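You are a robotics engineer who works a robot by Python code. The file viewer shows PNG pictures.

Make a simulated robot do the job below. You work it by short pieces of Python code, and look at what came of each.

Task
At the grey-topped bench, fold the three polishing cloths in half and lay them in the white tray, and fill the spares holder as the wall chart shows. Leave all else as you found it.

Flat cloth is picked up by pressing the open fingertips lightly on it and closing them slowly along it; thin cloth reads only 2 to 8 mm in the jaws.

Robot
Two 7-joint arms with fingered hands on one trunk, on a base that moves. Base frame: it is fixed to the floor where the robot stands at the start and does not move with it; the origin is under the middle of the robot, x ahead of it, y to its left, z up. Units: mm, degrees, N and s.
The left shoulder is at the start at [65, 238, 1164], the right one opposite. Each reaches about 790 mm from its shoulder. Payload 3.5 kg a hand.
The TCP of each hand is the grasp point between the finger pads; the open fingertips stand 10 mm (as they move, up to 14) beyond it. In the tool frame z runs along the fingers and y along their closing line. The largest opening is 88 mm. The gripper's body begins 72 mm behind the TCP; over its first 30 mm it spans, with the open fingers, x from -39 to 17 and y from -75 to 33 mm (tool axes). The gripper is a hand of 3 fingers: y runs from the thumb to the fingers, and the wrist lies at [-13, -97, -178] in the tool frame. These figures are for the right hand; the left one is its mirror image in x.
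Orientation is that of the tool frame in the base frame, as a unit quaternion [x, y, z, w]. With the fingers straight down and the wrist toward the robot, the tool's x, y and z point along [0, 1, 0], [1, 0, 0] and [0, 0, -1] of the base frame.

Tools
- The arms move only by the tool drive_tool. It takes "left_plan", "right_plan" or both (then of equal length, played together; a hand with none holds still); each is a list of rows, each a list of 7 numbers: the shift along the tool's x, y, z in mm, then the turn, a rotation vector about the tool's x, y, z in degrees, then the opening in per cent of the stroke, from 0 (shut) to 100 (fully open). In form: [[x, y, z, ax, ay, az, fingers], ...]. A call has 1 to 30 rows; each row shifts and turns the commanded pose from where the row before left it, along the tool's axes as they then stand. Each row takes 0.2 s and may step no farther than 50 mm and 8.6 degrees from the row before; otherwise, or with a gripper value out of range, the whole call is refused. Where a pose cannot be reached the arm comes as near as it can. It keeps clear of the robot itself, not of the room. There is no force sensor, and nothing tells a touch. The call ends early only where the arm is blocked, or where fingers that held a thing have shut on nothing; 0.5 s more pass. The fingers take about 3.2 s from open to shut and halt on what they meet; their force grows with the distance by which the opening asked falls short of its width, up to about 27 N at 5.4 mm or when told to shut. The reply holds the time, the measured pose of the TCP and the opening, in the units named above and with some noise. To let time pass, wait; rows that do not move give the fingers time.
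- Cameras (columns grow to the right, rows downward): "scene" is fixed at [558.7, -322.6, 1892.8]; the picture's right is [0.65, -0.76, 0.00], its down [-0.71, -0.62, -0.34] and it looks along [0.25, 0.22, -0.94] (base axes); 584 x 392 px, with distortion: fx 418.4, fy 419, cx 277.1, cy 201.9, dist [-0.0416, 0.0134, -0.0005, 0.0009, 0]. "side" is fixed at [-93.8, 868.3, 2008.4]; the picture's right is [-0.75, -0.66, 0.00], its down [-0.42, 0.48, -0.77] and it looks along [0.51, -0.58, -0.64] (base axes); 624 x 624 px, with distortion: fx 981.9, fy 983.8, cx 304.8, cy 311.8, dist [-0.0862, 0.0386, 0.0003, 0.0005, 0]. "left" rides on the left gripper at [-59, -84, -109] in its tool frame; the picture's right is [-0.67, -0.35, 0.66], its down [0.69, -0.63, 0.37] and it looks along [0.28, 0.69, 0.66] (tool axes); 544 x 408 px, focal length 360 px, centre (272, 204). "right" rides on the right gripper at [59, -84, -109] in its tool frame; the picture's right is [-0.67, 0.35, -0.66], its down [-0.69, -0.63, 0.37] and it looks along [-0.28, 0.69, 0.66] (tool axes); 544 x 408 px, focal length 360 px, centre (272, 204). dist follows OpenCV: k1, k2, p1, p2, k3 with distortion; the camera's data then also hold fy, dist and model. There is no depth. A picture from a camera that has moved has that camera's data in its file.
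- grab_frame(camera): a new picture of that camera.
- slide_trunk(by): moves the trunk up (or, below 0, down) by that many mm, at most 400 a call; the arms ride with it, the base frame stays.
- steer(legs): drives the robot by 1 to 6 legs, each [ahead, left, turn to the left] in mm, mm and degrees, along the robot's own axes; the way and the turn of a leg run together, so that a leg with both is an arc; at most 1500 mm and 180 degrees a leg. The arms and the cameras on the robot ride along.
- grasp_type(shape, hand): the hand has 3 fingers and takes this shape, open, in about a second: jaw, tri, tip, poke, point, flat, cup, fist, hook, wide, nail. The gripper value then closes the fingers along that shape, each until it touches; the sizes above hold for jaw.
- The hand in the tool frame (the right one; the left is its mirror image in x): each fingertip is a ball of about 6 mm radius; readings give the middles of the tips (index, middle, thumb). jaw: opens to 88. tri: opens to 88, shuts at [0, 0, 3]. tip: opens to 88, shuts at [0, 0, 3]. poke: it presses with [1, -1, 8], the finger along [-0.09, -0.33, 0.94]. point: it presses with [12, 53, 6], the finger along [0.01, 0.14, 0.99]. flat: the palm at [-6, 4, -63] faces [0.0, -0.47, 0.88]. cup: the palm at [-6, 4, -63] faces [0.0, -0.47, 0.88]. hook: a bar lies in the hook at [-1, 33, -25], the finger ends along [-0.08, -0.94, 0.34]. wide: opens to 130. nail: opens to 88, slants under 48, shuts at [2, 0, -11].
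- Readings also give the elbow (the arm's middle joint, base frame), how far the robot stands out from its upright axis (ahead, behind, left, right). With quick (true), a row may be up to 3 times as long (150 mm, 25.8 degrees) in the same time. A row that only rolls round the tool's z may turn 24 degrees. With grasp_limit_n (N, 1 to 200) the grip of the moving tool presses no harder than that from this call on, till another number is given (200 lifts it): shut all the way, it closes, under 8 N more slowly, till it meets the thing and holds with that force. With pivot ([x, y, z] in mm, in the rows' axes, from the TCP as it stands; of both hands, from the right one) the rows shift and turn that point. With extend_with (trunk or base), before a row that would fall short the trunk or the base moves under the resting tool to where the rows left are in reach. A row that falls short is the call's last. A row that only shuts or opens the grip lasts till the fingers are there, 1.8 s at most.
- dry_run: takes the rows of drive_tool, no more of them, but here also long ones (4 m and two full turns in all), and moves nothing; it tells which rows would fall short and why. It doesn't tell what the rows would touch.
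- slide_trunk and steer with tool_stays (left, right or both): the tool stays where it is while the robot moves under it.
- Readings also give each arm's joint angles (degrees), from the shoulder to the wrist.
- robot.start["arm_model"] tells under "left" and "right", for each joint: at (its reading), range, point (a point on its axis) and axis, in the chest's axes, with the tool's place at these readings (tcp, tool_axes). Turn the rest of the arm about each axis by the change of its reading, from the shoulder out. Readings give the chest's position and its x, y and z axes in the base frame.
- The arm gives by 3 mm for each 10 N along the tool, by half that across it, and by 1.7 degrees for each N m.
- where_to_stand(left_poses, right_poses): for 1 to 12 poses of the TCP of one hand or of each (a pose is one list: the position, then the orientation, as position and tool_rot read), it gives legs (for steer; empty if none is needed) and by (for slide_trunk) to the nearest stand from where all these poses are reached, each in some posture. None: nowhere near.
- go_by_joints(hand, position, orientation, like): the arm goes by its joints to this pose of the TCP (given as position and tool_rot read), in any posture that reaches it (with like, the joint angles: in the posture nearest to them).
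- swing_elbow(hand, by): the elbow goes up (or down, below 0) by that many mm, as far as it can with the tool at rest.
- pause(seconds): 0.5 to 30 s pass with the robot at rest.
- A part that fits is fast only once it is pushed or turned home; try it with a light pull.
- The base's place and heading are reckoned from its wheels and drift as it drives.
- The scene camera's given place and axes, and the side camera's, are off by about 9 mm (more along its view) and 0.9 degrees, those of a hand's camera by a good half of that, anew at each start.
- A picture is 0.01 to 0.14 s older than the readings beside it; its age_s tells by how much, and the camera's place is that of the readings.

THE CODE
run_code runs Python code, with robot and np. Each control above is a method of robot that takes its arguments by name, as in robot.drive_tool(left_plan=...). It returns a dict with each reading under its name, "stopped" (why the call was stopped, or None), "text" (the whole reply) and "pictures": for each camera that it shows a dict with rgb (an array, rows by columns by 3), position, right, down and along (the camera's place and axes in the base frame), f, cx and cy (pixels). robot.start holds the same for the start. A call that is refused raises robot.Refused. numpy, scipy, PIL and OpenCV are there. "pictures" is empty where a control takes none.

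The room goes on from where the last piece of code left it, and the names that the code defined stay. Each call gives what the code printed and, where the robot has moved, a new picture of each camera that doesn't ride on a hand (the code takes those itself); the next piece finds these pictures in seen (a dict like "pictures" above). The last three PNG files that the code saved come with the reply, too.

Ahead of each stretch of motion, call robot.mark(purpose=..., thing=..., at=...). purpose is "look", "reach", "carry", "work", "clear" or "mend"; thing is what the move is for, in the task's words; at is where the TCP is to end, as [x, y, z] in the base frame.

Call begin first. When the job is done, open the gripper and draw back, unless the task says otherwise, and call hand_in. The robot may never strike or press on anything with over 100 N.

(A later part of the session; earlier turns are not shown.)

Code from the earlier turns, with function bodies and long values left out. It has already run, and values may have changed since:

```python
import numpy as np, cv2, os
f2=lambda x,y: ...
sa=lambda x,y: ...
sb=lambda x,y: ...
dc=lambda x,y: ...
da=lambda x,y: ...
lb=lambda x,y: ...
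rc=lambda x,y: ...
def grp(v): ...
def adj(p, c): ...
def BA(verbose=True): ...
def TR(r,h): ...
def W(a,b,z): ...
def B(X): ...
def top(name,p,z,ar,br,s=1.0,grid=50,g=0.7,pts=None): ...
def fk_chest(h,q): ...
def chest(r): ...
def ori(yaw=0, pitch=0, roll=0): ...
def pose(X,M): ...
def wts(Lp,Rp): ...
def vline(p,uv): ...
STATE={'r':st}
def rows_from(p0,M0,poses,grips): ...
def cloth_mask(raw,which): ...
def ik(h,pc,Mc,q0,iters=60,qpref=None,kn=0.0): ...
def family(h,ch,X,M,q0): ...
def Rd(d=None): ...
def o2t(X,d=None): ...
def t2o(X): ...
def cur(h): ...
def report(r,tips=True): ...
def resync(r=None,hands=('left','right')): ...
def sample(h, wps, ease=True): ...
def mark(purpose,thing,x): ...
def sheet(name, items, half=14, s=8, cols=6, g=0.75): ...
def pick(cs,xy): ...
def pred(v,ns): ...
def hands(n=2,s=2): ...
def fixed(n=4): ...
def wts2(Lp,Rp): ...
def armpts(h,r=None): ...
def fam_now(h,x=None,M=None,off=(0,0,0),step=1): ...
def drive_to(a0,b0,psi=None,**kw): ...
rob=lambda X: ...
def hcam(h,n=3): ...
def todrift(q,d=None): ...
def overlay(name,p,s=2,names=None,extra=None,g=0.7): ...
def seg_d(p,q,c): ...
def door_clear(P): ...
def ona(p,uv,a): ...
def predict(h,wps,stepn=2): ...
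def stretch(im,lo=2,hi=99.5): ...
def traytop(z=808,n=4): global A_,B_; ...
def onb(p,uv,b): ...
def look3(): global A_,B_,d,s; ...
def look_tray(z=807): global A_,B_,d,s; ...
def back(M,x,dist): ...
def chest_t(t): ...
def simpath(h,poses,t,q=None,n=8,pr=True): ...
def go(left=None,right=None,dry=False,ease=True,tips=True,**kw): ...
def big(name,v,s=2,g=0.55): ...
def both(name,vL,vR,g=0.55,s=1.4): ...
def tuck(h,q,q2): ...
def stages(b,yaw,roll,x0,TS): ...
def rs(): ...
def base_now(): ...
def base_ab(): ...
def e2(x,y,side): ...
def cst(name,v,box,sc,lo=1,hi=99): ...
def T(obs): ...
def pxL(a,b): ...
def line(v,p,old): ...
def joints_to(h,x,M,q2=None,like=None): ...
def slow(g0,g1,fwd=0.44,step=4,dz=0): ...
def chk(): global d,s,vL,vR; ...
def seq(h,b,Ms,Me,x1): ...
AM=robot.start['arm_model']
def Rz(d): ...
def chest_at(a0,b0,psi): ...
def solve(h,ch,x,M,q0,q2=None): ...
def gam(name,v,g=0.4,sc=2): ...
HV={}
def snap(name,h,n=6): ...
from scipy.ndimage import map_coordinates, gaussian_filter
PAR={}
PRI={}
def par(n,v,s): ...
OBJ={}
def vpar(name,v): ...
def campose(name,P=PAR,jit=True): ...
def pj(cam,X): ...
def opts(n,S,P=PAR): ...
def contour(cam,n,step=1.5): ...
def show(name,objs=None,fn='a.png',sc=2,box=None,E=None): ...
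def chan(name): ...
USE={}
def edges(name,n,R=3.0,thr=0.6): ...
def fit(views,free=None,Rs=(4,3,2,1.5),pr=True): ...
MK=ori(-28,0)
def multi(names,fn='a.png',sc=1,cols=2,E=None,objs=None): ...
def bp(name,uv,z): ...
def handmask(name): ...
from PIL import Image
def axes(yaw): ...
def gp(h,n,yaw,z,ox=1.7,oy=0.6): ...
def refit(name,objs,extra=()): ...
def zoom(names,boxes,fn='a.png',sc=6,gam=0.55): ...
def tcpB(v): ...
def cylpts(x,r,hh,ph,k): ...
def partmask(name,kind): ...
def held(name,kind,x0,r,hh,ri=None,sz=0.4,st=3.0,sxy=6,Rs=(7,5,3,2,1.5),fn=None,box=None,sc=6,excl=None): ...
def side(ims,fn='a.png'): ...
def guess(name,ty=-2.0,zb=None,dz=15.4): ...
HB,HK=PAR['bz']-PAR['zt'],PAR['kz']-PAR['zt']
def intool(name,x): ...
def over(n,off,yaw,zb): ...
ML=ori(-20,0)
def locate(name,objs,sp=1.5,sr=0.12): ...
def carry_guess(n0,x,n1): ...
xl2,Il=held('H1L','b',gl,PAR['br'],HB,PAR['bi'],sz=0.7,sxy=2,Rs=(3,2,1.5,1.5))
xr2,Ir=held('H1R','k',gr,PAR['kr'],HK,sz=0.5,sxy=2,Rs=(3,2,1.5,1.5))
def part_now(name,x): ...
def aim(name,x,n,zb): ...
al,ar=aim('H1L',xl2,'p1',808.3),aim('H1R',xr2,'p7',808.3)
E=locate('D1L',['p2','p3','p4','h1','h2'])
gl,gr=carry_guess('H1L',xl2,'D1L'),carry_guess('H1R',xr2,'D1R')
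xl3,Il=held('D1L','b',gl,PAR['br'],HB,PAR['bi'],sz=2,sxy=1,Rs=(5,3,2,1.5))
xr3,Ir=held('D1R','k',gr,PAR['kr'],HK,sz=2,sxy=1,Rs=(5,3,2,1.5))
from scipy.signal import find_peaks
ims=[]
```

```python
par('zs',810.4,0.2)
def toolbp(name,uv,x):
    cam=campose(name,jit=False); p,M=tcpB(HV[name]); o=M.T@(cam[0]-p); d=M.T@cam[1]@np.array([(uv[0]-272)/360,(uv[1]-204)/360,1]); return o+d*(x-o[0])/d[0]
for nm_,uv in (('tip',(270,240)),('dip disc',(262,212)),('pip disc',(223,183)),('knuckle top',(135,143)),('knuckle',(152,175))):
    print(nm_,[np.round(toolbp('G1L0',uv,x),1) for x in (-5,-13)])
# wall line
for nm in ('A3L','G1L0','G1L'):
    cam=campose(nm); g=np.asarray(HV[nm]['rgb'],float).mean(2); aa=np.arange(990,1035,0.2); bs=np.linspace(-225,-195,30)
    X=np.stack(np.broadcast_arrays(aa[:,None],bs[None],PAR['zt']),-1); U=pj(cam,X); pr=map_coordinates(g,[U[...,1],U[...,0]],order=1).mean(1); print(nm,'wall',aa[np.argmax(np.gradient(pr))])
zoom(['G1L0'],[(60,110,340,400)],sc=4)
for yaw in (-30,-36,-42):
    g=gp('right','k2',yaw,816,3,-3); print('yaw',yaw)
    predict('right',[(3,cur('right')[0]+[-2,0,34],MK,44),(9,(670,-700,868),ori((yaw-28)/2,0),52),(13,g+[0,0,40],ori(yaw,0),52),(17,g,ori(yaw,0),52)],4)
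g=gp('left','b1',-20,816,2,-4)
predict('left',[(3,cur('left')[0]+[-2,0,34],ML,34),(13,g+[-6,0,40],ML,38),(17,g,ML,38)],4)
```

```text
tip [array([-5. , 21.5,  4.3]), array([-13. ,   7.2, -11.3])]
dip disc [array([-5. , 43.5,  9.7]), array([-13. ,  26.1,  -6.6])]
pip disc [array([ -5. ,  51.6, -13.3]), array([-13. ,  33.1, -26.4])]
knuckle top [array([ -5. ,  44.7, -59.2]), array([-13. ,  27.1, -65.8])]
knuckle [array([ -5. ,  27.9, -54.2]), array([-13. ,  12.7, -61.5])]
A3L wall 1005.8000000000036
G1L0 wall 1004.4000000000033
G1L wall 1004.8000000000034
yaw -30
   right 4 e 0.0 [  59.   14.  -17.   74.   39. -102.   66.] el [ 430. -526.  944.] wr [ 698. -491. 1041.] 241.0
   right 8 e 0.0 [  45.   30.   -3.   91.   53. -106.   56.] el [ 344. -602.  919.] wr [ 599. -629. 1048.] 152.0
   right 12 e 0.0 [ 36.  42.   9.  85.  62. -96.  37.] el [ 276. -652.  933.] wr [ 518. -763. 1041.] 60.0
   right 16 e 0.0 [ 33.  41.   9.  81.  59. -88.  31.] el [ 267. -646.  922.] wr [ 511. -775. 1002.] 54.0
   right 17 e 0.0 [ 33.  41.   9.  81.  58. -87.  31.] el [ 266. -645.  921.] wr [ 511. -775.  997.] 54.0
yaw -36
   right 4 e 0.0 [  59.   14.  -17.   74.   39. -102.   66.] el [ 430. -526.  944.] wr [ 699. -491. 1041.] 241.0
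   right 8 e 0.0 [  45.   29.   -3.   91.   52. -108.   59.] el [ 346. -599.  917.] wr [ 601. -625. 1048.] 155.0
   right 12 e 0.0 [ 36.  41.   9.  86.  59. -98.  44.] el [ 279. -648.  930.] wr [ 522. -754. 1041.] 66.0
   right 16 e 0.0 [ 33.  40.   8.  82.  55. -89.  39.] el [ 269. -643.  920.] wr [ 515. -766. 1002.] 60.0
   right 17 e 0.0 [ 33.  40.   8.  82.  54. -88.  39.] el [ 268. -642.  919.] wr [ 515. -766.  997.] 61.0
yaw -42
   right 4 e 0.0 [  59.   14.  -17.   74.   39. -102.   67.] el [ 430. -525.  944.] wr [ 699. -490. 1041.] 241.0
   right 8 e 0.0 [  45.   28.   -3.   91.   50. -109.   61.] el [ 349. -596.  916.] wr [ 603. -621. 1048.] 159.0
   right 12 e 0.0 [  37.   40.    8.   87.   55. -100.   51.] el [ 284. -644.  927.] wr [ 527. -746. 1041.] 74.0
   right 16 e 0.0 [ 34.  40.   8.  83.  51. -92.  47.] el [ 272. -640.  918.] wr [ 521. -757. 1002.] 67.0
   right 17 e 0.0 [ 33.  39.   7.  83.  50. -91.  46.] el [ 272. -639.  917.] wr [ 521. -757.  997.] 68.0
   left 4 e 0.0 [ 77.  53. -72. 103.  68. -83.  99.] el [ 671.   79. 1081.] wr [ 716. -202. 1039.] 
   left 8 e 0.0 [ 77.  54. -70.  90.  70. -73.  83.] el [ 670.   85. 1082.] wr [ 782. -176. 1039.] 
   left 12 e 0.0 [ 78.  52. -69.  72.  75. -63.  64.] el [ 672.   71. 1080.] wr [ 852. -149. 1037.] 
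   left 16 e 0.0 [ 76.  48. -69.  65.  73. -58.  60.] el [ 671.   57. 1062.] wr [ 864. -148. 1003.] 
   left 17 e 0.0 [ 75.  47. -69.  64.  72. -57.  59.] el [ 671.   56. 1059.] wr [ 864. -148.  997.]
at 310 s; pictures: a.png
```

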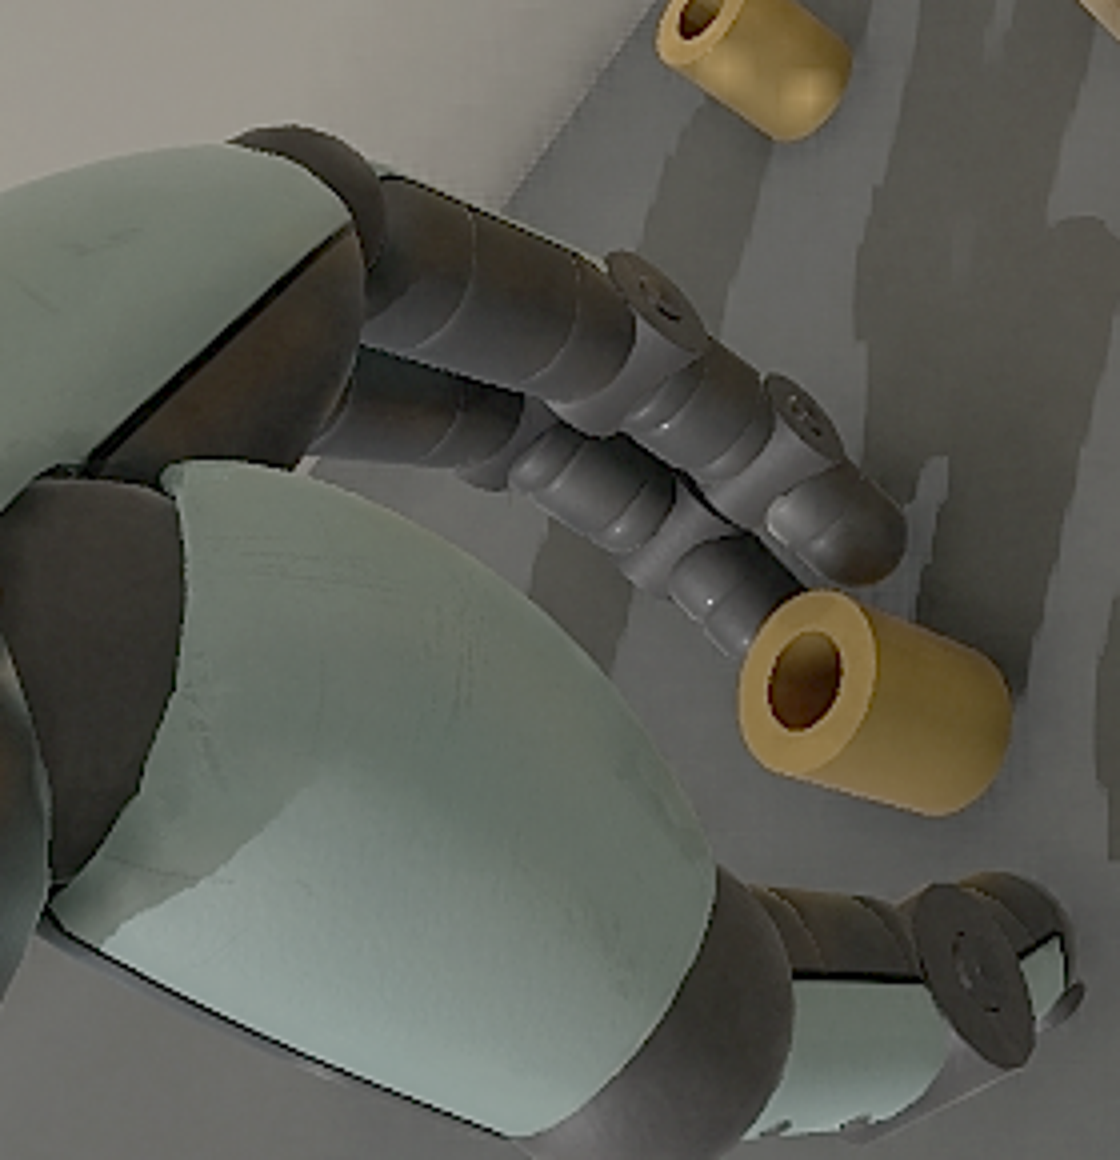

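```python
def jpath(h,q0,q1,n=8):
    c,Cm=chest(STATE['r'])
    for k in np.linspace(0,1,n+1):
        p,M,pts,_=fk_chest(h,q0+(q1-q0)*k); P=B(o2t(pts@Cm.T+c)); print('    ',B(o2t(Cm@p+c)).round(0),'el',P[3].round(0),door_clear(P) if h=='right' else '')
ch=chest(STATE['r']); qn=np.array(STATE['r']['right_joint angles'],float)
qs,_,_,_=solve('right',ch,(770,-535,872),MK,qn)
for n,yaw in (('k2',-34),('k3',-42)):
  for q2 in (10,14,18,22,26):
    g=gp('right',n,yaw,862,3,-3)
    q,e,P,m=solve('right',ch,g,ori(yaw,0),qs,q2); q_,e_,P_,m_=solve('right',ch,g-[0,0,46],ori(yaw,0),q)
    print(n,q2,q.round(0),round(e,1),'el',P[3].round(0),door_clear(P),round(m),'| down',q_.round(0),door_clear(P_))
q,e,P,m=solve('right',ch,gp('right','k2',-34,862,3,-3),ori(-34,0),qs,18); jpath('right',qs,q)
```

```text
k2 10 [  54.   10.   53.   85.   25. -106.    5.] 0.1 el [ 403. -535.  919.] 133.0 33 | down [ 50.  10.  51.  82.  25. -98.   3.] 128.0
k2 14 [  50.   14.   45.   85.   32. -107.   12.] 0.1 el [ 382. -552.  910.] 124.0 37 | down [ 46.  14.  44.  81.  30. -98.   9.] 119.0
k2 18 [  47.   18.   39.   85.   37. -107.   18.] 0.1 el [ 363. -568.  905.] 115.0 41 | down [ 42.  18.  37.  81.  35. -97.  14.] 110.0
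k2 22 [  44.   22.   34.   84.   42. -106.   22.] 0.1 el [ 345. -583.  904.] 105.0 45 | down [ 40.  21.  32.  81.  40. -97.  19.] 101.0
k2 26 [  42.   26.   29.   84.   47. -105.   27.] 0.1 el [ 329. -598.  905.] 94.0 49 | down [ 38.  25.  27.  81.  43. -95.  23.] 92.0
k3 10 [  47.   10.   53.   97.   31. -114.   13.] 0.1 el [ 371. -534.  891.] 84.0 33 | down [  41.    9.   51.   94.   29. -104.   11.] 81.0
k3 14 [  42.   14.   47.   97.   37. -115.   20.] 0.1 el [ 347. -550.  883.] 79.0 37 | down [  37.   13.   45.   94.   35. -104.   17.] 76.0
k3 18 [  39.   18.   42.   97.   42. -115.   26.] 0.1 el [ 325. -565.  880.] 73.0 41 | down [  34.   17.   39.   94.   39. -104.   22.] 70.0
k3 22 [  36.   22.   37.   97.   46. -114.   31.] 0.1 el [ 305. -580.  879.] 67.0 45 | down [  31.   21.   35.   93.   42. -103.   27.] 64.0
k3 26 [  33.   26.   33.   97.   50. -112.   35.] 0.1 el [ 287. -594.  882.] 60.0 47 | down [  29.   25.   31.   93.   45. -102.   31.] 59.0
     [ 770. -535.  872.] el [ 418. -534.  934.] 230.0
     [ 763. -570.  879.] el [ 412. -538.  931.] 224.0
     [ 751. -607.  883.] el [ 406. -543.  928.] 218.0
     [ 736. -644.  886.] el [ 400. -548.  924.] 212.0
     [ 717. -681.  885.] el [ 394. -552.  920.] 202.0
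     [ 695. -717.  883.] el [ 386. -557.  917.] 186.0
     [ 668. -751.  878.] el [ 379. -561.  913.] 166.0
     [ 637. -784.  871.] el [ 371. -565.  909.] 142.0
     [ 603. -814.  862.] el [ 363. -568.  905.] 115.0
at 310 s; pictures: none, as the robot has not moved
```

```python
pl,pr_=cur('left')[0],cur('right')[0]
mark('clear','knob and bronze bush',pr_+[-2,1,34])
r=go(left=[(1,None,None,30)],right=[(1,None,None,40)],tips=False)
gL=gp('left','b1',-20,816,2,-4.5); gR=gp('right','k2',-34,816,3,-3)
mark('reach','second bronze bush and second knob',gL+[-8,0,46])
r=go(left=[(3,pl+[-2.5,1,26],ML,31),(6,pl+[22,14,48],ML,36),(12,gL+[-8,0,46],ML,38)],
     right=[(3,pr_+[-2,1,26],MK,41),(6,pr_+[-22,-12,46],MK,48),(12,(715,-620,872),ori(-30,0),52)],tips=False)
snap('A4L','left')
MK2=ori(-34,0)
mark('reach','second knob',gR+[-4,3,46])
r=joints_to('right',gR+[-4,3,46],MK2,q2=14)
snap('A4R','right'); print(door_clear(armpts('right')))
multi(['A4L','A4R'])
```

```text
t 312.1 stopped None base [ 217.3 -176.3] -21.0 chest [ 238. -183. 1120.] out [720.0, 260.0, 460.0, 320.0]
  left [ 800.5 -248.7  825.1] err [-2.3  0.7  0.6] [-0.1 -0.2  0. ] w 24.8 el [ 667.   75. 1061.] q [ 74  51 -73 101  63 -80 100]
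  right [ 802.8 -518.9  822.7] err [ 0.8 -1.8 -0.2] [-0.   0.  -0.1] w 35.4 el [ 431. -520.  943.] q [ 59  13 -20  67  35 -92  65]
t 315.6 stopped None base [ 217.4 -176.3] -20.9 chest [ 241. -183. 1120.] out [740.0, 260.0, 460.0, 390.0]
  left [ 945.7 -193.6  862.3] err [ 0.2 -0.2  0.3] [-0.  0.  0.] w 30.7 el [ 672.   71. 1082.] q [ 78  52 -68  71  76 -63  63]
  right [ 717.1 -621.4  871.2] err [ 2.1 -1.4 -0.8] [-0.1  0.2  0.1] w 44.7 el [ 370. -578.  917.] q [  48   24   -7   91   49 -110   62]
like [  49.   14.   45.   87.   33. -109.   13.] [[715.0, -620.0, 875.0], [705.0, -675.0, 897.0], [680.0, -729.0, 902.0], [644.0, -776.0, 890.0], [599.0, -811.0, 862.0]]
t 317.2 stopped None base [ 217.4 -176.3] -20.9 chest [ 241. -184. 1120.] out [740.0, 260.0, 460.0, 500.0]
  left [ 945.7 -193.9  862.5] err [ 0.1 -0.5  0.5] [-0.  0.  0.] w 30.7 el [ 672.   71. 1083.] q [ 78  52 -68  71  75 -63  63]
  right [ 599.5 -811.4  862.1] err [ 0.4 -0.2  0.1] [-0.1 -0.1  0.2] w 44.8 el [ 376. -551.  905.] q [  49   14   45   88   34 -110   13]
121.0
at 317 s; pictures: scene, side, a.png
```

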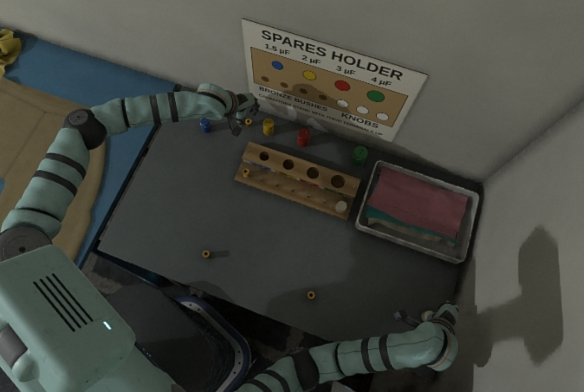

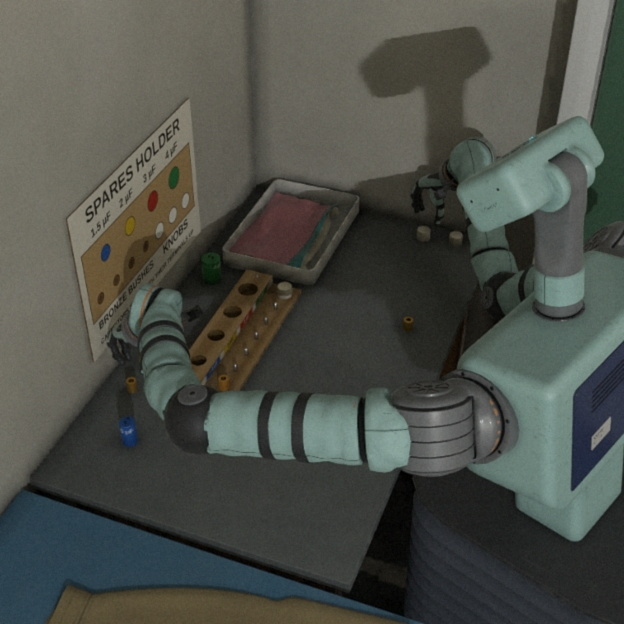

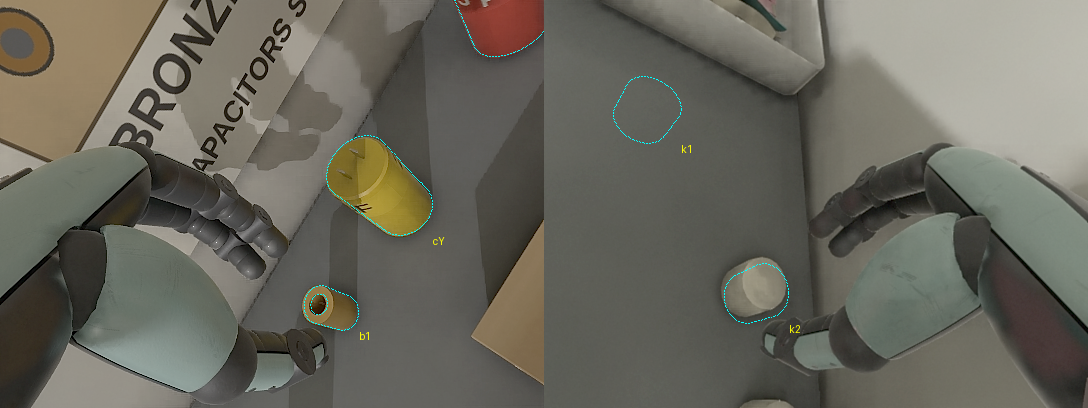

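```python
def refit(name,objs,extra=(),Rs=(7,4,3,2,1.5)):
    USE[name]=list(objs); fr={o+k for o in objs for k in 'ab'}|set(extra)
    old={k:PAR[k] for k in fr}
    for k in fr:
        PRI[k]=PAR[k]
    E=fit([name],free=lambda x:x in fr,pr=False,Rs=Rs); cam=campose(name); ok=True
    for o in objs:
        e=E.get((name,o)); mad=float(np.median(np.abs(((pj(cam,opts(o,e[0]))-e[1])*e[0][:,5:7]).sum(1)))) if e is not None else 9
        print(o,np.round([PAR[o+'a'],PAR[o+'b']],2),'moved',np.round([PAR[o+'a']-old[o+'a'],PAR[o+'b']-old[o+'b']],2),'n',0 if e is None else len(e[0]),'mad',round(mad,2),{k:round(PAR[k],2) for k in extra})
        ok&=mad<0.35 and len(e[0])>70
    assert ok,'poor fit'
    return E
E=refit('A4L',['b1']); E.update(refit('A4R',['k2']))
gL=gp('left','b1',-20,816,2,-4.5); gR=gp('right','k2',-34,816,3,-3)
mark('reach','second bronze bush and second knob',gR)
r=go(left=[(2,gL+[0,0,28],ML,38),(6,gL,ML,38)],right=[(2,gR+[0,0,28],MK2,52),(6,gR,MK2,52)],tips=False)
assert not r['stopped']
r=go(left=[(1,None,None,0)],right=[(1,None,None,0)])
snap('G2L','left'); snap('G2R','right')
xl,Il=held('G2L','b',guess('G2L',-6.5,PAR['zt']),PAR['br'],HB,PAR['bi'])
xr,Ir=held('G2R','k',guess('G2R',-4.5,PAR['zt']),PAR['kr'],HK)
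side([Il,Ir])
oL,oR=intool('G2L',xl),intool('G2R',xr)
hl=over('p2',oL,-20,830); hr=over('p6',oR,-28,830)
wl=[(3,gL+[-3,0,42],ML,0),(10,hl+[10,8,14],ML,0),(15,hl,ML,0)]
wr=[(3,gR+[0,5,42],MK2,0),(8,(695,-630,868),ori(-31,0),0),(12,hr+[-10,-12,20],MK,0),(15,hr,MK,0)]
predict('left',wl,3); predict('right',wr,3); go(left=wl,right=wr,dry=True);
```

```text
b1 [ 950.85 -189.37] moved [0.8  0.69] n 124 mad 0.09 {}
k2 [ 602.42 -813.33] moved [3.42 1.67] n 118 mad 0.24 {}
t 318.7 stopped None base [ 217.4 -176.3] -20.9 chest [ 241. -184. 1120.] out [750.0, 260.0, 440.0, 500.0]
  left [ 954.4 -193.4  816.2] err [-0.  -0.6  0.2] [-0.  0.  0.] w 30.7 el [ 670.   56. 1057.] q [ 75  47 -68  64  72 -57  59]
  right [ 606.3 -812.8  816.1] err [-0.3 -0.3  0.1] [-0.3  0.   0.1] w 44.8 el [ 360. -550.  892.] q [ 45  14  42  82  32 -99  11]
t 320.4 stopped None base [ 217.4 -176.3] -20.9 chest [ 241. -184. 1120.] out [740.0, 260.0, 440.0, 500.0]
  left [ 954.3 -193.5  816.2] err [-0.1 -0.8  0.2] [-0.  0.  0.] w 8.5 el [ 670.   56. 1057.] q [ 75  47 -68  64  72 -57  59]
      tips [[-4.9, 3.9, 2.9], [10.5, 12.0, 2.9], [-1.2, -11.1, 1.6]]
  right [ 606.2 -812.8  816.1] err [-0.4 -0.3  0.1] [-0.3  0.   0.1] w 21.0 el [ 360. -550.  892.] q [ 45  14  42  82  32 -99  11]
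      tips [[5.7, 14.9, 2.9], [-8.6, 15.7, 2.4], [0.6, -17.1, 2.7]]
G2L bottom [ 952.27 -186.96  800.57] tilt [-4.2 -5.5] sd [0.41 0.14 0.37 0.85 0.52] n 92 mad 0.5 in tool [ 5.49 -4.17 15.63]
G2R bottom [ 601.24 -813.12  800.96] tilt [-2.9  1.5] sd [0.25 0.42 0.32 0.98 1.95] n 110 mad 0.19 in tool [-2.92 -3.97 15.14]
   left 3 e 0.0 [ 78.  51. -68.  69.  76. -63.  61.] el [ 674.   66. 1078.] wr [ 863. -147. 1039.] 
   left 6 e 0.0 [ 78.  51. -69.  82.  71. -70.  77.] el [ 673.   68. 1080.] wr [ 808. -183. 1040.] 
   left 9 e 0.0 [ 80.  47. -72.  95.  69. -83.  97.] el [ 676.   44. 1077.] wr [ 730. -236. 1040.] 
   left 12 e 0.0 [ 80.  45. -73.  96.  68. -85. 101.] el [ 676.   35. 1073.] wr [ 714. -248. 1035.] 
   left 15 e 0.0 [ 79.  44. -73.  96.  67. -85. 102.] el [ 675.   31. 1067.] wr [ 710. -251. 1026.] 
   right 3 e 0.0 [  49.   14.   44.   87.   33. -108.   14.] el [ 379. -550.  904.] wr [ 518. -763. 1039.] 127.0
   right 6 e 0.0 [  50.    2.   37.   95.   26. -112.   22.] el [ 399. -490.  895.] wr [ 559. -674. 1047.] 203.0
   right 9 e 0.0 [  52.  -10.   24.   93.   13. -108.   32.] el [ 417. -422.  902.] wr [ 629. -550. 1048.] 315.0
   right 12 e 0.0 [ 59. -15.  16.  76.   4. -99.  42.] el [ 441. -392.  932.] wr [ 699. -450. 1046.] 342.0
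   right 15 e 0.0 [ 59. -14.  14.  71.   2. -95.  44.] el [ 441. -393.  931.] wr [ 709. -438. 1026.] 342.0
left max step 35.2 0.0
right max step 54.3 1.0
every row is in reach
at 320 s; pictures: scene, side, a.png
```

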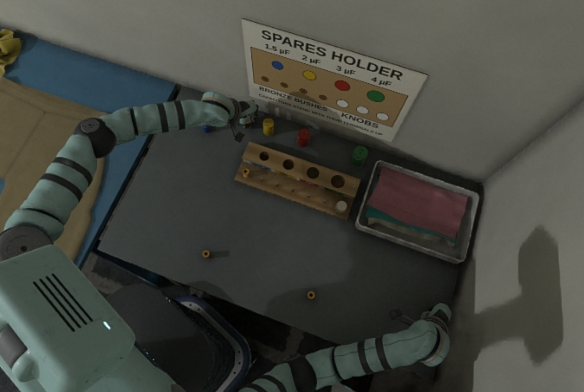

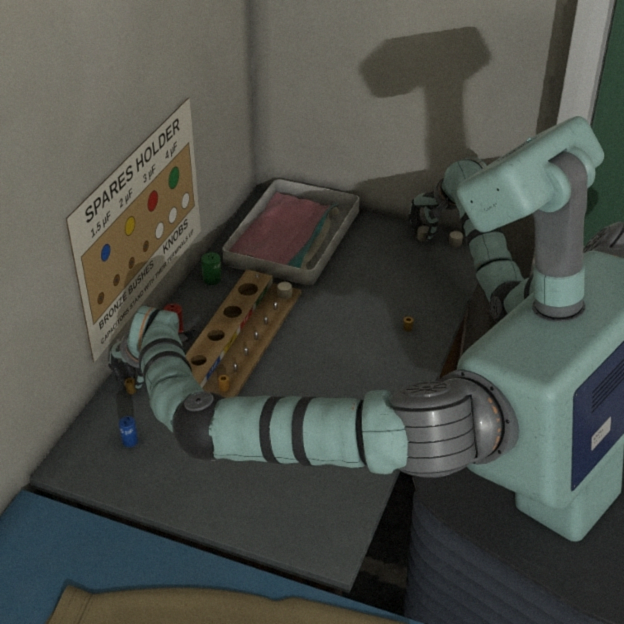

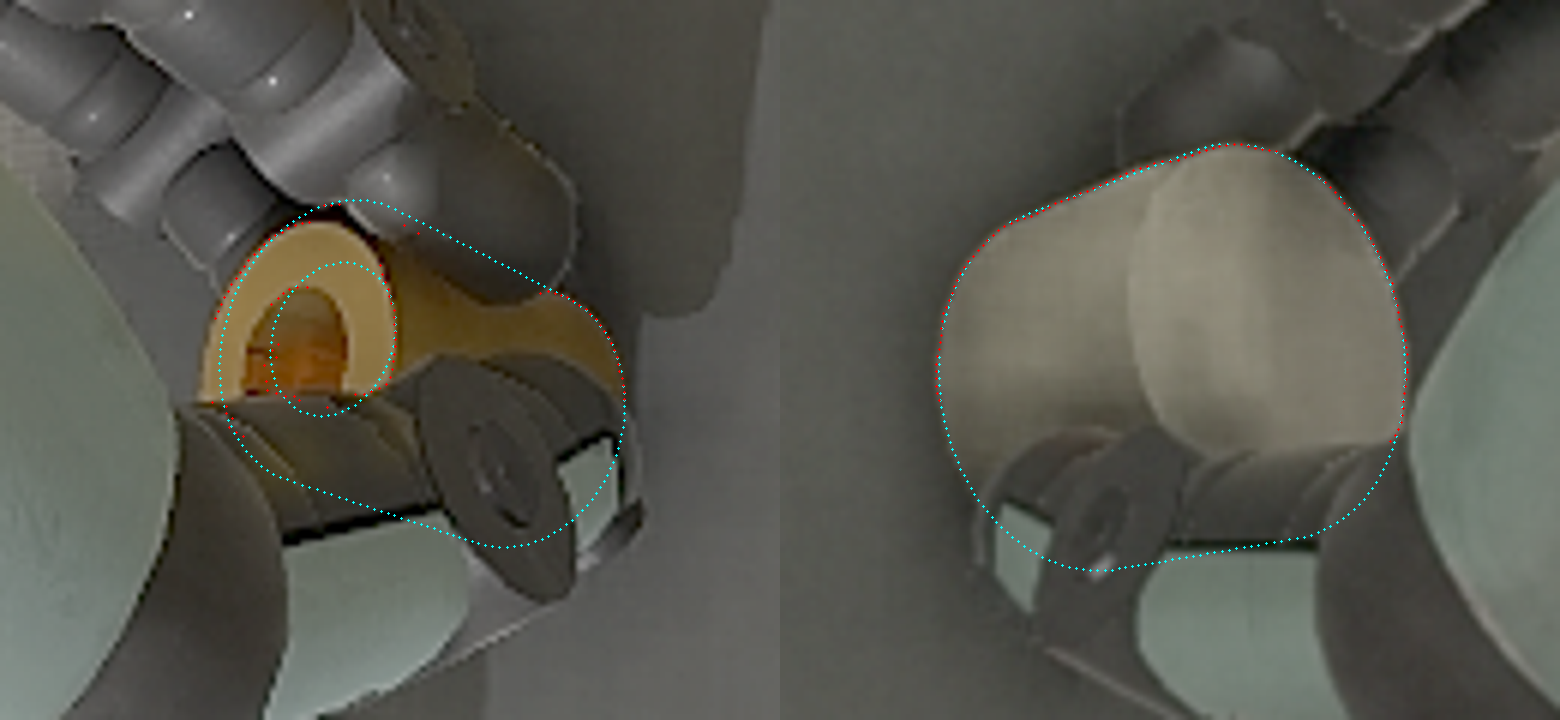

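```python
def guess(name,ty=-2.0,zb=None,dz=15.4,tx=None):
    p,M=tcpB(HV[name]); s=(2 if HV[name]['hand']=='left' else -3) if tx is None else tx; q=p+M@np.array([s,ty,dz])
    return [q[0],q[1],q[2] if zb is None else zb,0,0]
snap('G2Lb','left')
ims=[]
for nm in ('G2L','G2Lb'):
    xl,Il=held(nm,'b',guess(nm,-4.5,PAR['zt'],tx=6.5),PAR['br'],HB,PAR['bi'],Rs=(3,2,1.5,1.5)); ims.append(Il)
side(ims); print(robot.grab_frame(camera='left')['text'][:900])
```

```text
G2L bottom [ 951.09 -187.29  800.74] tilt [2.7 2.6] sd [0.4  0.14 0.34 0.71 0.41] n 115 mad 0.1 in tool [ 4.78 -5.17 15.46]
G2Lb bottom [ 951.1  -187.28  800.74] tilt [2.7 2.6] sd [0.41 0.14 0.35 0.72 0.41] n 114 mad 0.09 in tool [ 4.79 -5.17 15.46]
taken
at 320 s; pictures: a.png
```

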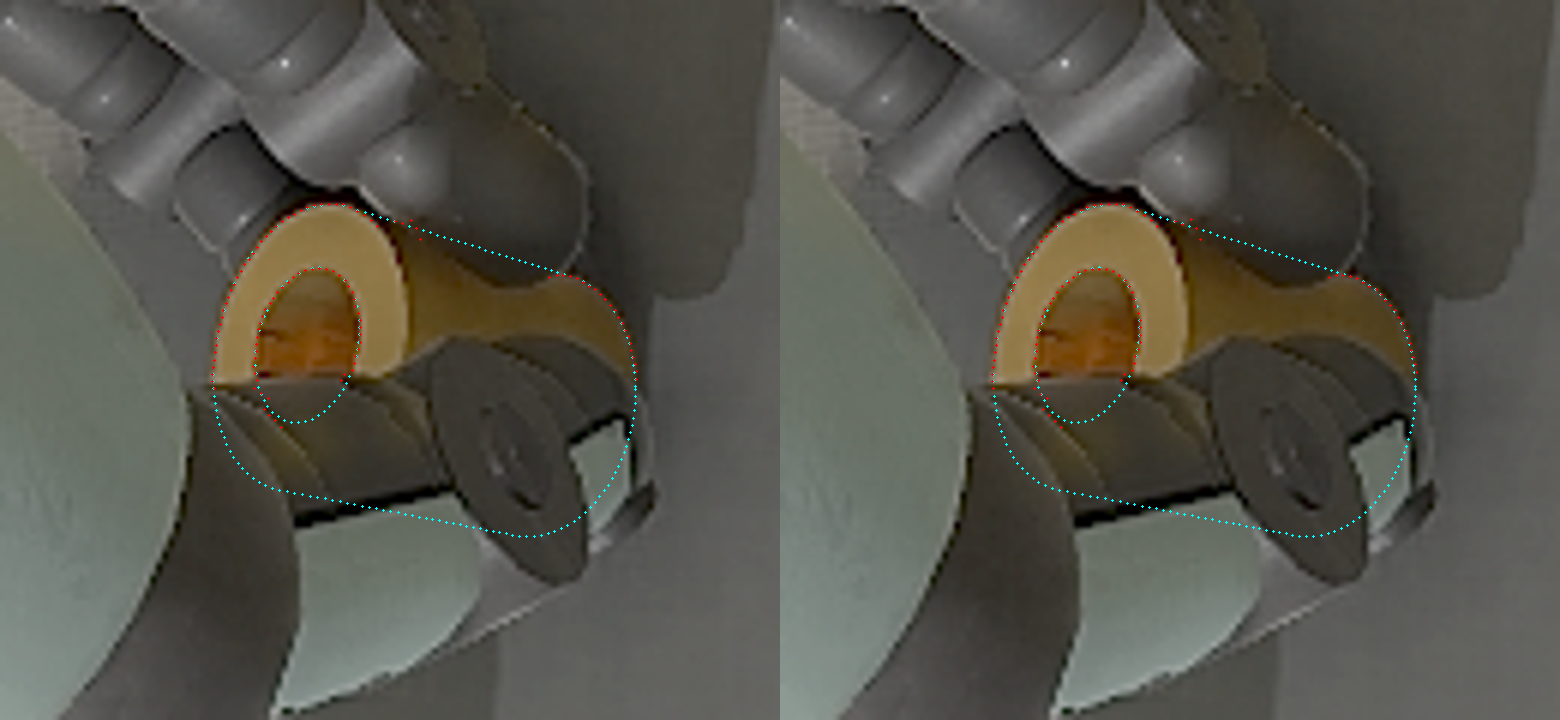

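```python
oL=intool('G2Lb',xl)
hl=over('p2',oL,-20,830); hr=over('p6',oR,-28,830)
wl=[(3,gL+[-4,1,42],ML,0),(7,(895,-203,866),ML,0),(13,hl+[8,10,17],ML,0),(17,hl,ML,0)]
wr=[(3,gR+[0,5,42],MK2,0),(9,(695,-630,868),ori(-31,0),0),(14,hr+[-10,-10,19],MK,0),(17,hr,MK,0)]
mark('carry','second knob and second bronze bush',hr)
r=go(left=wl,right=wr)
snap('H2L','left'); snap('H2R','right')
E=locate('H2L',['p3','p4','h2','h3']); E.update(locate('H2R',['p5','h3','h4']))
gl,gr=carry_guess('G2Lb',xl,'H2L'),carry_guess('G2R',xr,'H2R'); print(np.round(gl,2),np.round(gr,2))
xl2,Il=held('H2L','b',gl,PAR['br'],HB,PAR['bi'],sz=0.7,sxy=2,Rs=(3,2,1.5,1.5))
xr2,Ir=held('H2R','k',gr,PAR['kr'],HK,sz=0.5,sxy=2,Rs=(3,2,1.5,1.5))
side([Il,Ir]); multi(['H2L','H2R'],objs=[o for o in OBJ if o[0] in 'ph'],fn='b.png')
al,ar=aim('H2L',xl2,'p2',810),aim('H2R',xr2,'p6',810)
```

```text
t 324.3 stopped None base [ 217.4 -176.3] -20.9 chest [ 241. -183. 1120.] out [700.0, 260.0, 420.0, 310.0]
  left [ 800.  -296.6  845.9] err [-0.1  0.3  0.4] [-0.  0.  0.] w 8.8 el [ 675.   31. 1072.] q [ 80  44 -74  96  67 -84 102]
      tips [[-6.9, 5.2, 2.7], [8.3, 11.7, 2.0], [-0.1, -11.3, 1.3]]
  right [ 802.5 -473.4  845.6] err [0.7 0.4 0.5] [ 0.   0.  -0.1] w 20.7 el [ 440. -515.  951.] q [  62   13  -26   72   40 -101   76]
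      tips [[5.7, 14.9, 2.9], [-10.3, 16.1, 2.2], [0.6, -17.1, 2.7]]
H2L view shift at part [-0.21 -0.47  0.03] {'p3': (53, 0.4), 'p4': (58, 0.32), 'h2': (100, 0.14), 'h3': (117, 0.15)}
H2R view shift at part [-0.44 -1.4  -0.1 ] {'p5': (53, 0.35), 'h3': (150, 0.14), 'h4': (94, 0.11)}
[ 796.51 -290.91  830.49    0.05    0.05] [ 797.05 -475.55  830.34   -0.05    0.02]
H2L bottom [ 796.47 -290.78  830.79] tilt [2.7 1.5] sd [0.44 0.15 0.44 0.65 0.42] n 136 mad 0.13 in tool [ 4.3  -5.3  15.11]
H2R bottom [ 796.53 -475.4   830.92] tilt [-3.5  2.4] sd [0.26 0.36 0.31 1.05 1.79] n 130 mad 0.15 in tool [-4.57 -4.38 14.68]
left part at [ 796.47 -290.78  830.79] to go [  0.4    0.16 -20.79]
right part at [ 796.53 -475.4   830.92] to go [  0.42   0.87 -20.92]
at 324 s; pictures: scene, side, a.png, b.png
```

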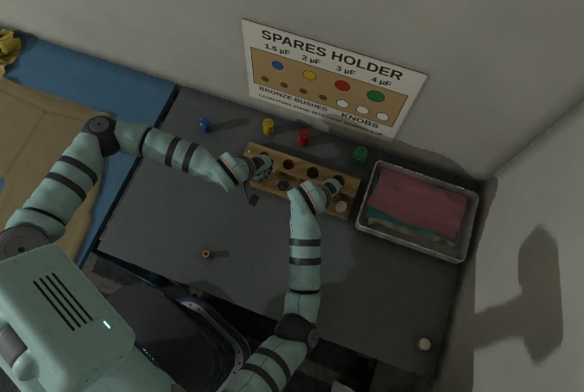

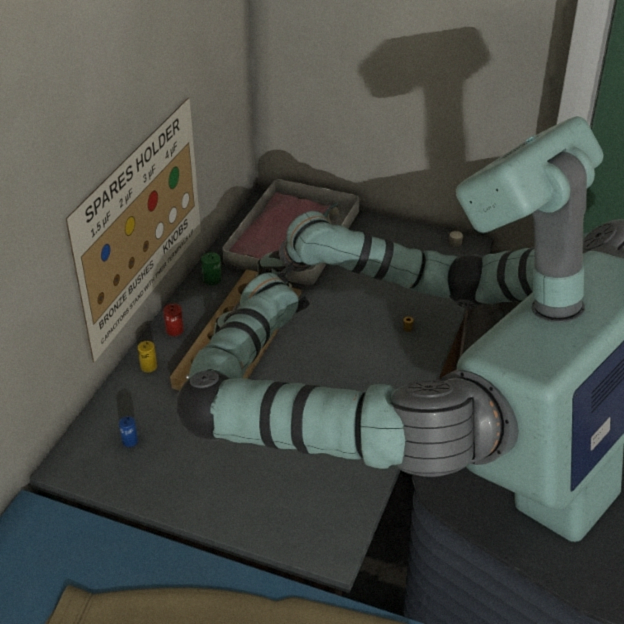

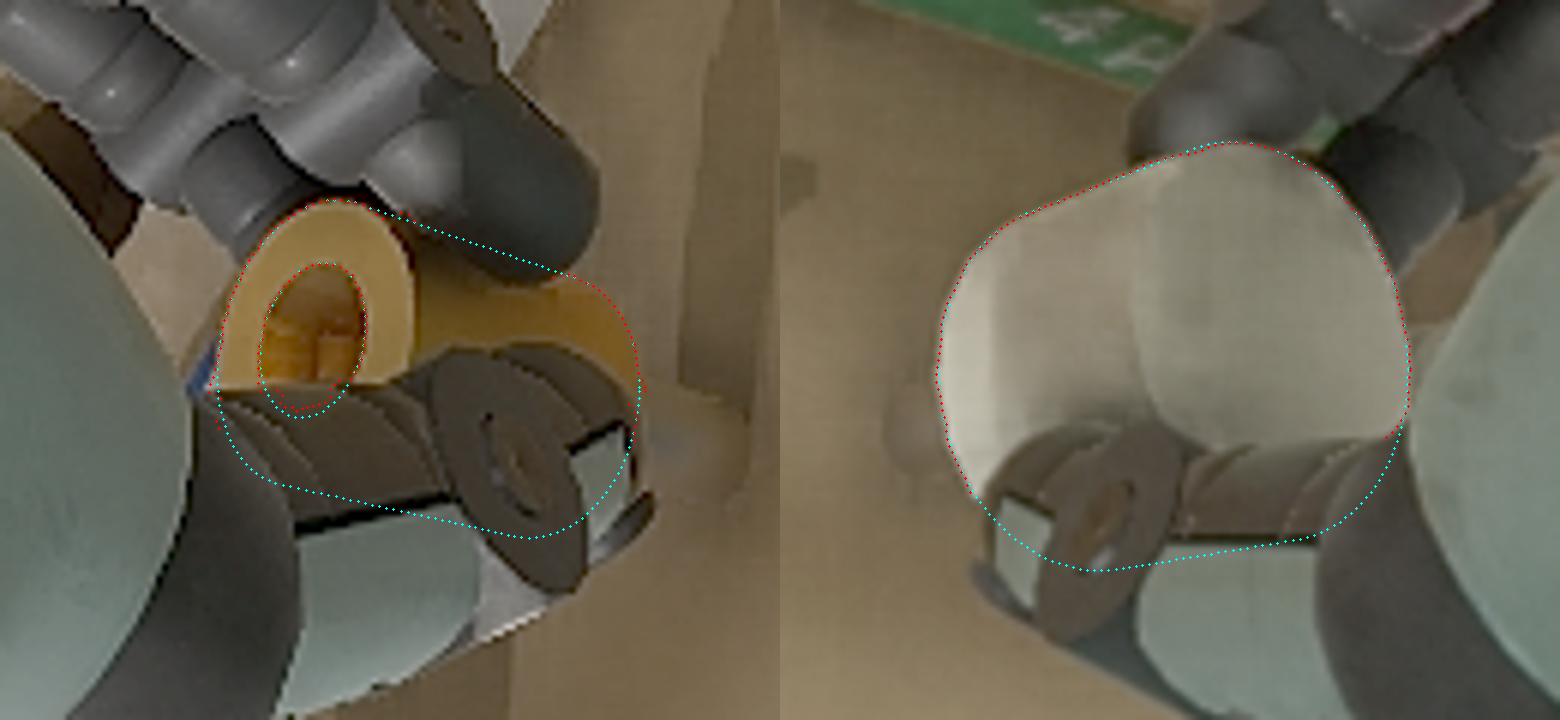

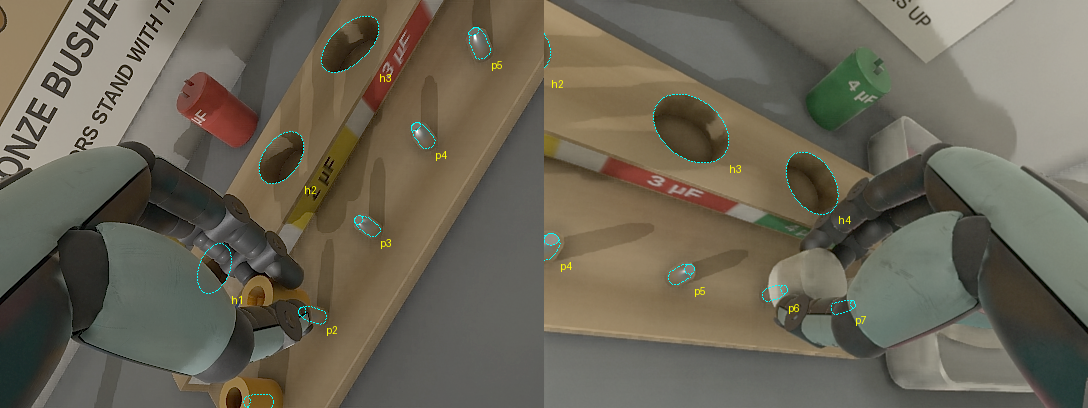

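```python
al=al+[-0.3,-0.2,0]; ar=ar+[0,-0.2,0]
mark('work','knob and bronze bush onto their pins',ar)
r=go(left=[(2,al+[0,0,16],None,0),(6,al,None,0)],right=[(2,ar+[0,0,16],None,0),(6,ar,None,0)])
snap('D2L','left'); snap('D2R','right')
E=locate('D2L',['p3','p4','h2','h3']); E.update(locate('D2R',['p5','h3','h4']))
gl,gr=carry_guess('H2L',xl2,'D2L'),carry_guess('H2R',xr2,'D2R'); print(np.round(gl,2),np.round(gr,2))
xl3,Il=held('D2L','b',gl,PAR['br'],HB,PAR['bi'],sz=2,sxy=1,Rs=(3,2,1.5))
xr3,Ir=held('D2R','k',gr,PAR['kr'],HK,sz=2,sxy=1,Rs=(5,3,2,1.5))
side([Il,Ir])
print(np.array(AM['left']['range']).round(0).tolist())
pl,pr_=cur('left')[0],cur('right')[0]
for yaw in (-35,-50,-65):
    g=gp('left','b3',yaw,816,1,-4.5); print(yaw)
    wl=[(3,pl+[-2.5,1,26],ML,31),(6,pl+[-30,8,46],ML,36),(14,g+[0,0,46],ori(yaw,0),38),(19,g,ori(yaw,0),38)]
    predict('left',wl,7); go(left=wl,dry=True)
ch=chest(STATE['r'])
for yaw in (-20,-30,-40):
    q,e,P,m=solve('left',ch,(800,-342,825),ori(yaw,0),STATE['r']['left_joint angles']); print('p3',yaw,q.round(0),round(e,1),round(m))
```

```text
t 325.9 stopped None base [ 217.4 -176.3] -20.9 chest [ 240. -183. 1120.] out [700.0, 260.0, 420.0, 310.0]
  left [ 800.1 -296.7  825.2] err [-0.1  0.3  0.5] [-0.2  0.1  0. ] w 8.8 el [ 672.   29. 1059.] q [ 78  43 -75  94  64 -82 102]
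      tips [[-6.2, 3.8, 3.1], [8.3, 11.7, 2.0], [-0.1, -11.3, 1.3]]
  right [ 803.  -472.4  825.4] err [0.8 0.7 1.2] [-0.1 -0.1 -0.1] w 20.6 el [ 437. -514.  946.] q [ 61  13 -28  70  38 -96  75]
      tips [[5.7, 14.9, 2.9], [-10.2, 14.4, 3.5], [0.6, -17.1, 2.7]]
D2L view shift at part [-0.28 -0.58  0.02] {'p3': (62, 0.31), 'p4': (62, 0.23), 'h2': (104, 0.12), 'h3': (83, 0.11)}
D2R view shift at part [-0.56 -1.48  0.13] {'p5': (58, 0.33), 'h3': (158, 0.14), 'h4': (88, 0.1)}
[ 796.57 -290.76  810.07    0.05    0.03] [ 796.93 -474.36  810.79   -0.06    0.04]
D2L bottom [ 796.95 -290.47  810.3 ] tilt [1.1 0.2] sd [0.52 0.16 0.51 0.66 0.4 ] n 139 mad 0.13 in tool [ 4.8  -5.06 14.89]
D2R bottom [ 796.62 -474.28  811.44] tilt [-3.1  3.6] sd [0.25 0.34 0.35 1.05 1.79] n 129 mad 0.13 in tool [-4.64 -4.82 13.95]
[[-66.0, 170.0], [-23.0, 147.0], [-147.0, 147.0], [2.0, 144.0], [-164.0, 164.0], [-164.0, 164.0], [-172.0, 172.0]]
-35
   left 7 e 0.0 [ 81.  48. -74. 109.  71. -93. 112.] el [ 677.   48. 1086.] wr [ 662. -237. 1051.] 
   left 14 e 31.9 [  79.   46.  -85.  142.   72. -119.  143.] el [ 674.   41. 1066.] wr [ 494. -180. 1034.] 
   left 19 e 0.5 [  73.   44.  -89.  142.   60. -115.  139.] el [ 664.   47. 1030.] wr [ 477. -168.  996.] 
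left max step 39.2 2.8
every row is in reach
-50
   left 7 e 0.0 [ 81.  48. -74. 109.  71. -93. 111.] el [ 677.   49. 1086.] wr [ 663. -236. 1051.] 
   left 14 e 39.8 [  75.   52.  -81.  142.   62. -101.  116.] el [ 668.   80. 1062.] wr [ 518. -164. 1032.] 
   left 19 e 5.9 [ 68.  50. -85. 142.  51. -97. 113.] el [ 656.   85. 1026.] wr [ 499. -153.  994.] 
left max step 39.3 5.5
left hand would fall short: row 14 (row 14: joint 4 at its end (1 is at the shoulder); short by 6.0 mm and 1.0 degrees; another posture of the arm reaches the last pose; with extend_with the robot looks for a place from which the rows are in reach)
left fingertips at the last pose, as now bent (base frame): [[599.0, -35.0, 813.0], [613.0, -25.0, 813.0], [589.0, -22.0, 814.0]]
-65
   left 7 e 0.0 [ 81.  49. -74. 109.  71. -92. 110.] el [ 677.   50. 1086.] wr [ 663. -235. 1051.] 
   left 14 e 32.6 [ 73.  57. -78. 142.  59. -83.  91.] el [ 661.  108. 1068.] wr [ 537. -148. 1035.] 
   left 19 e 0.0 [ 65.  55. -81. 142.  49. -80.  88.] el [ 650.  112. 1031.] wr [ 518. -141.  996.] 
left max step 39.5 8.3
every row is in reach
p3 -20 [ 80.  34. -75.  84.  65. -82. 100.] 0.1 57
p3 -30 [ 80.  37. -75.  85.  64. -73.  87.] 0.1 59
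p3 -40 [ 80.  39. -75.  85.  66. -65.  73.] 0.1 59
at 326 s; pictures: scene, side, a.png
```

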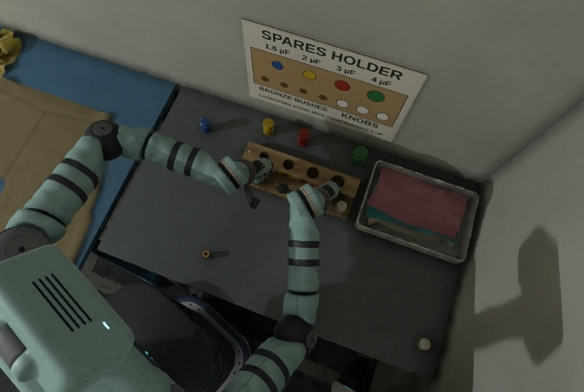

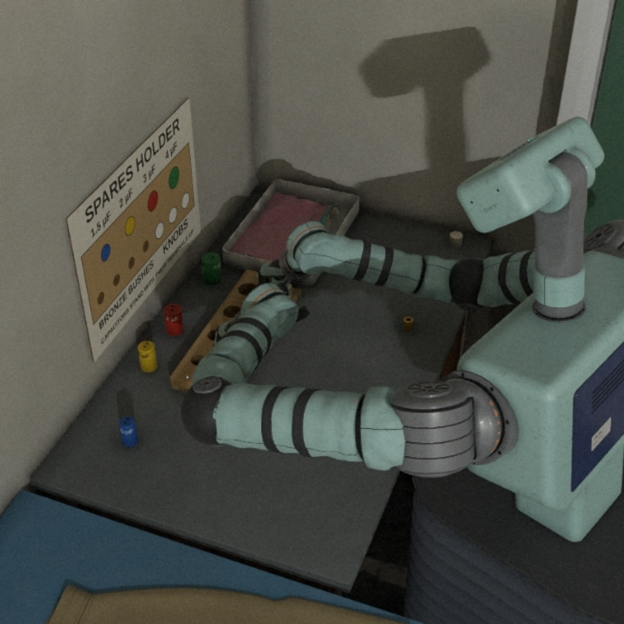

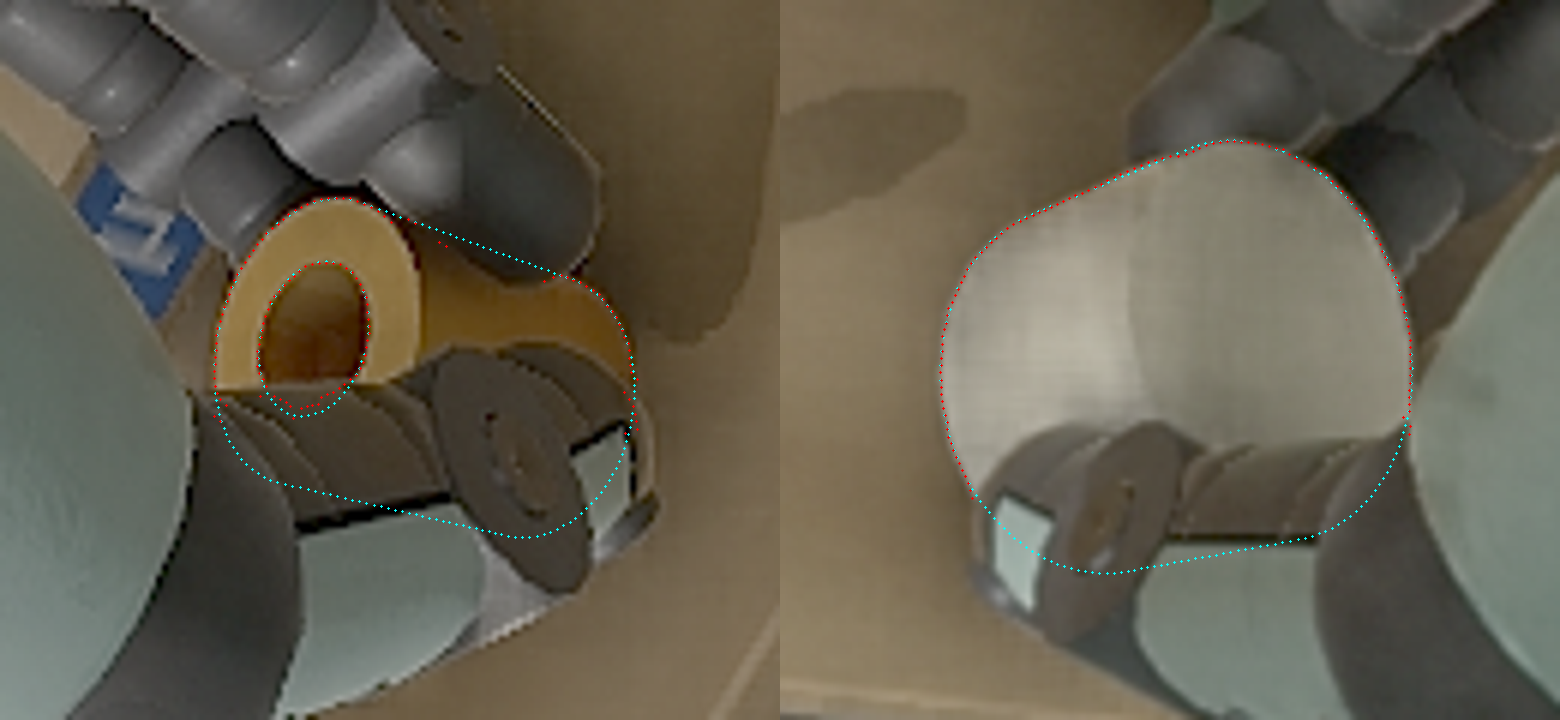

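```python
mark('clear','knob and bronze bush',pr_+[-2,1,34])
r=go(left=[(1,None,None,30)],right=[(1,None,None,40)],tips=False)
MC=ori(-12,0); MK3=ori(-42,0)
gL=gp('left','cB',-12,837,2,-4); gR=gp('right','k3',-42,816,3,-3)
mark('reach','blue capacitor and last knob',gL+[-6,0,48])
r=go(left=[(3,pl+[-1.5,2,26],ML,31),(6,pl+[16,32,54],ML,40),(13,gL+[-6,0,48],MC,52)],
     right=[(3,pr_+[-2,1,26],MK,41),(6,pr_+[-25,-15,46],MK,48),(13,(680,-600,868),ori(-33,0),52)],tips=False)
snap('A5L','left')
ch=chest(STATE['r']); qn=np.array(STATE['r']['right_joint angles'],float)
q3,e,P,m=solve('right',ch,gR+[-2,3,44],MK3,qn,11); print(q3.round(0),e,door_clear(P)); jpath('right',qn,q3)
show('A5L',fn='a.png');
```

```text
t 327.6 stopped None base [ 217.4 -176.3] -20.9 chest [ 240. -183. 1120.] out [710.0, 260.0, 420.0, 310.0]
  left [ 799.6 -296.6  825. ] err [-0.6  0.4  0.3] [-0.  0.  0.] w 26.7 el [ 672.   29. 1059.] q [ 78  43 -75  94  64 -82 102]
  right [ 802.8 -472.9  824.7] err [0.6 0.2 0.5] [ 0.   0.  -0.1] w 34.4 el [ 437. -514.  946.] q [ 61  13 -28  70  38 -96  75]
t 330.6 stopped None base [ 217.4 -176.3] -20.9 chest [ 240. -183. 1120.] out [650.0, 260.0, 550.0, 410.0]
  left [890.7 -82.2 884.6] err [ 0.2  0.5 -0.4] [-0.1 -0.2 -0. ] w 44.9 el [ 630.  182. 1119.] q [ 71  75 -68  99  74 -67  80]
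  right [ 680.2 -600.2  868.2] err [ 0.2 -0.2  0.2] [ 0.   0.  -0.1] w 45.2 el [ 342. -588.  905.] q [  43   27  -11  102   53 -117   75]
[  44.   11.   51.   98.   33. -115.   16.] 0.01949521953955985 82.0
     [ 678. -599.  871.] el [ 342. -588.  905.] 170.0
     [ 678. -631.  892.] el [ 346. -582.  904.] 174.0
     [ 672. -663.  907.] el [ 349. -577.  902.] 176.0
     [ 660. -696.  916.] el [ 352. -571.  900.] 173.0
     [ 642. -728.  919.] el [ 354. -565.  897.] 164.0
     [ 620. -757.  914.] el [ 356. -559.  895.] 149.0
     [ 594. -782.  902.] el [ 358. -552.  892.] 129.0
     [ 565. -803.  884.] el [ 359. -545.  889.] 106.0
     [ 533. -818.  860.] el [ 360. -537.  885.] 82.0
at 331 s; pictures: scene, side, a.png
```

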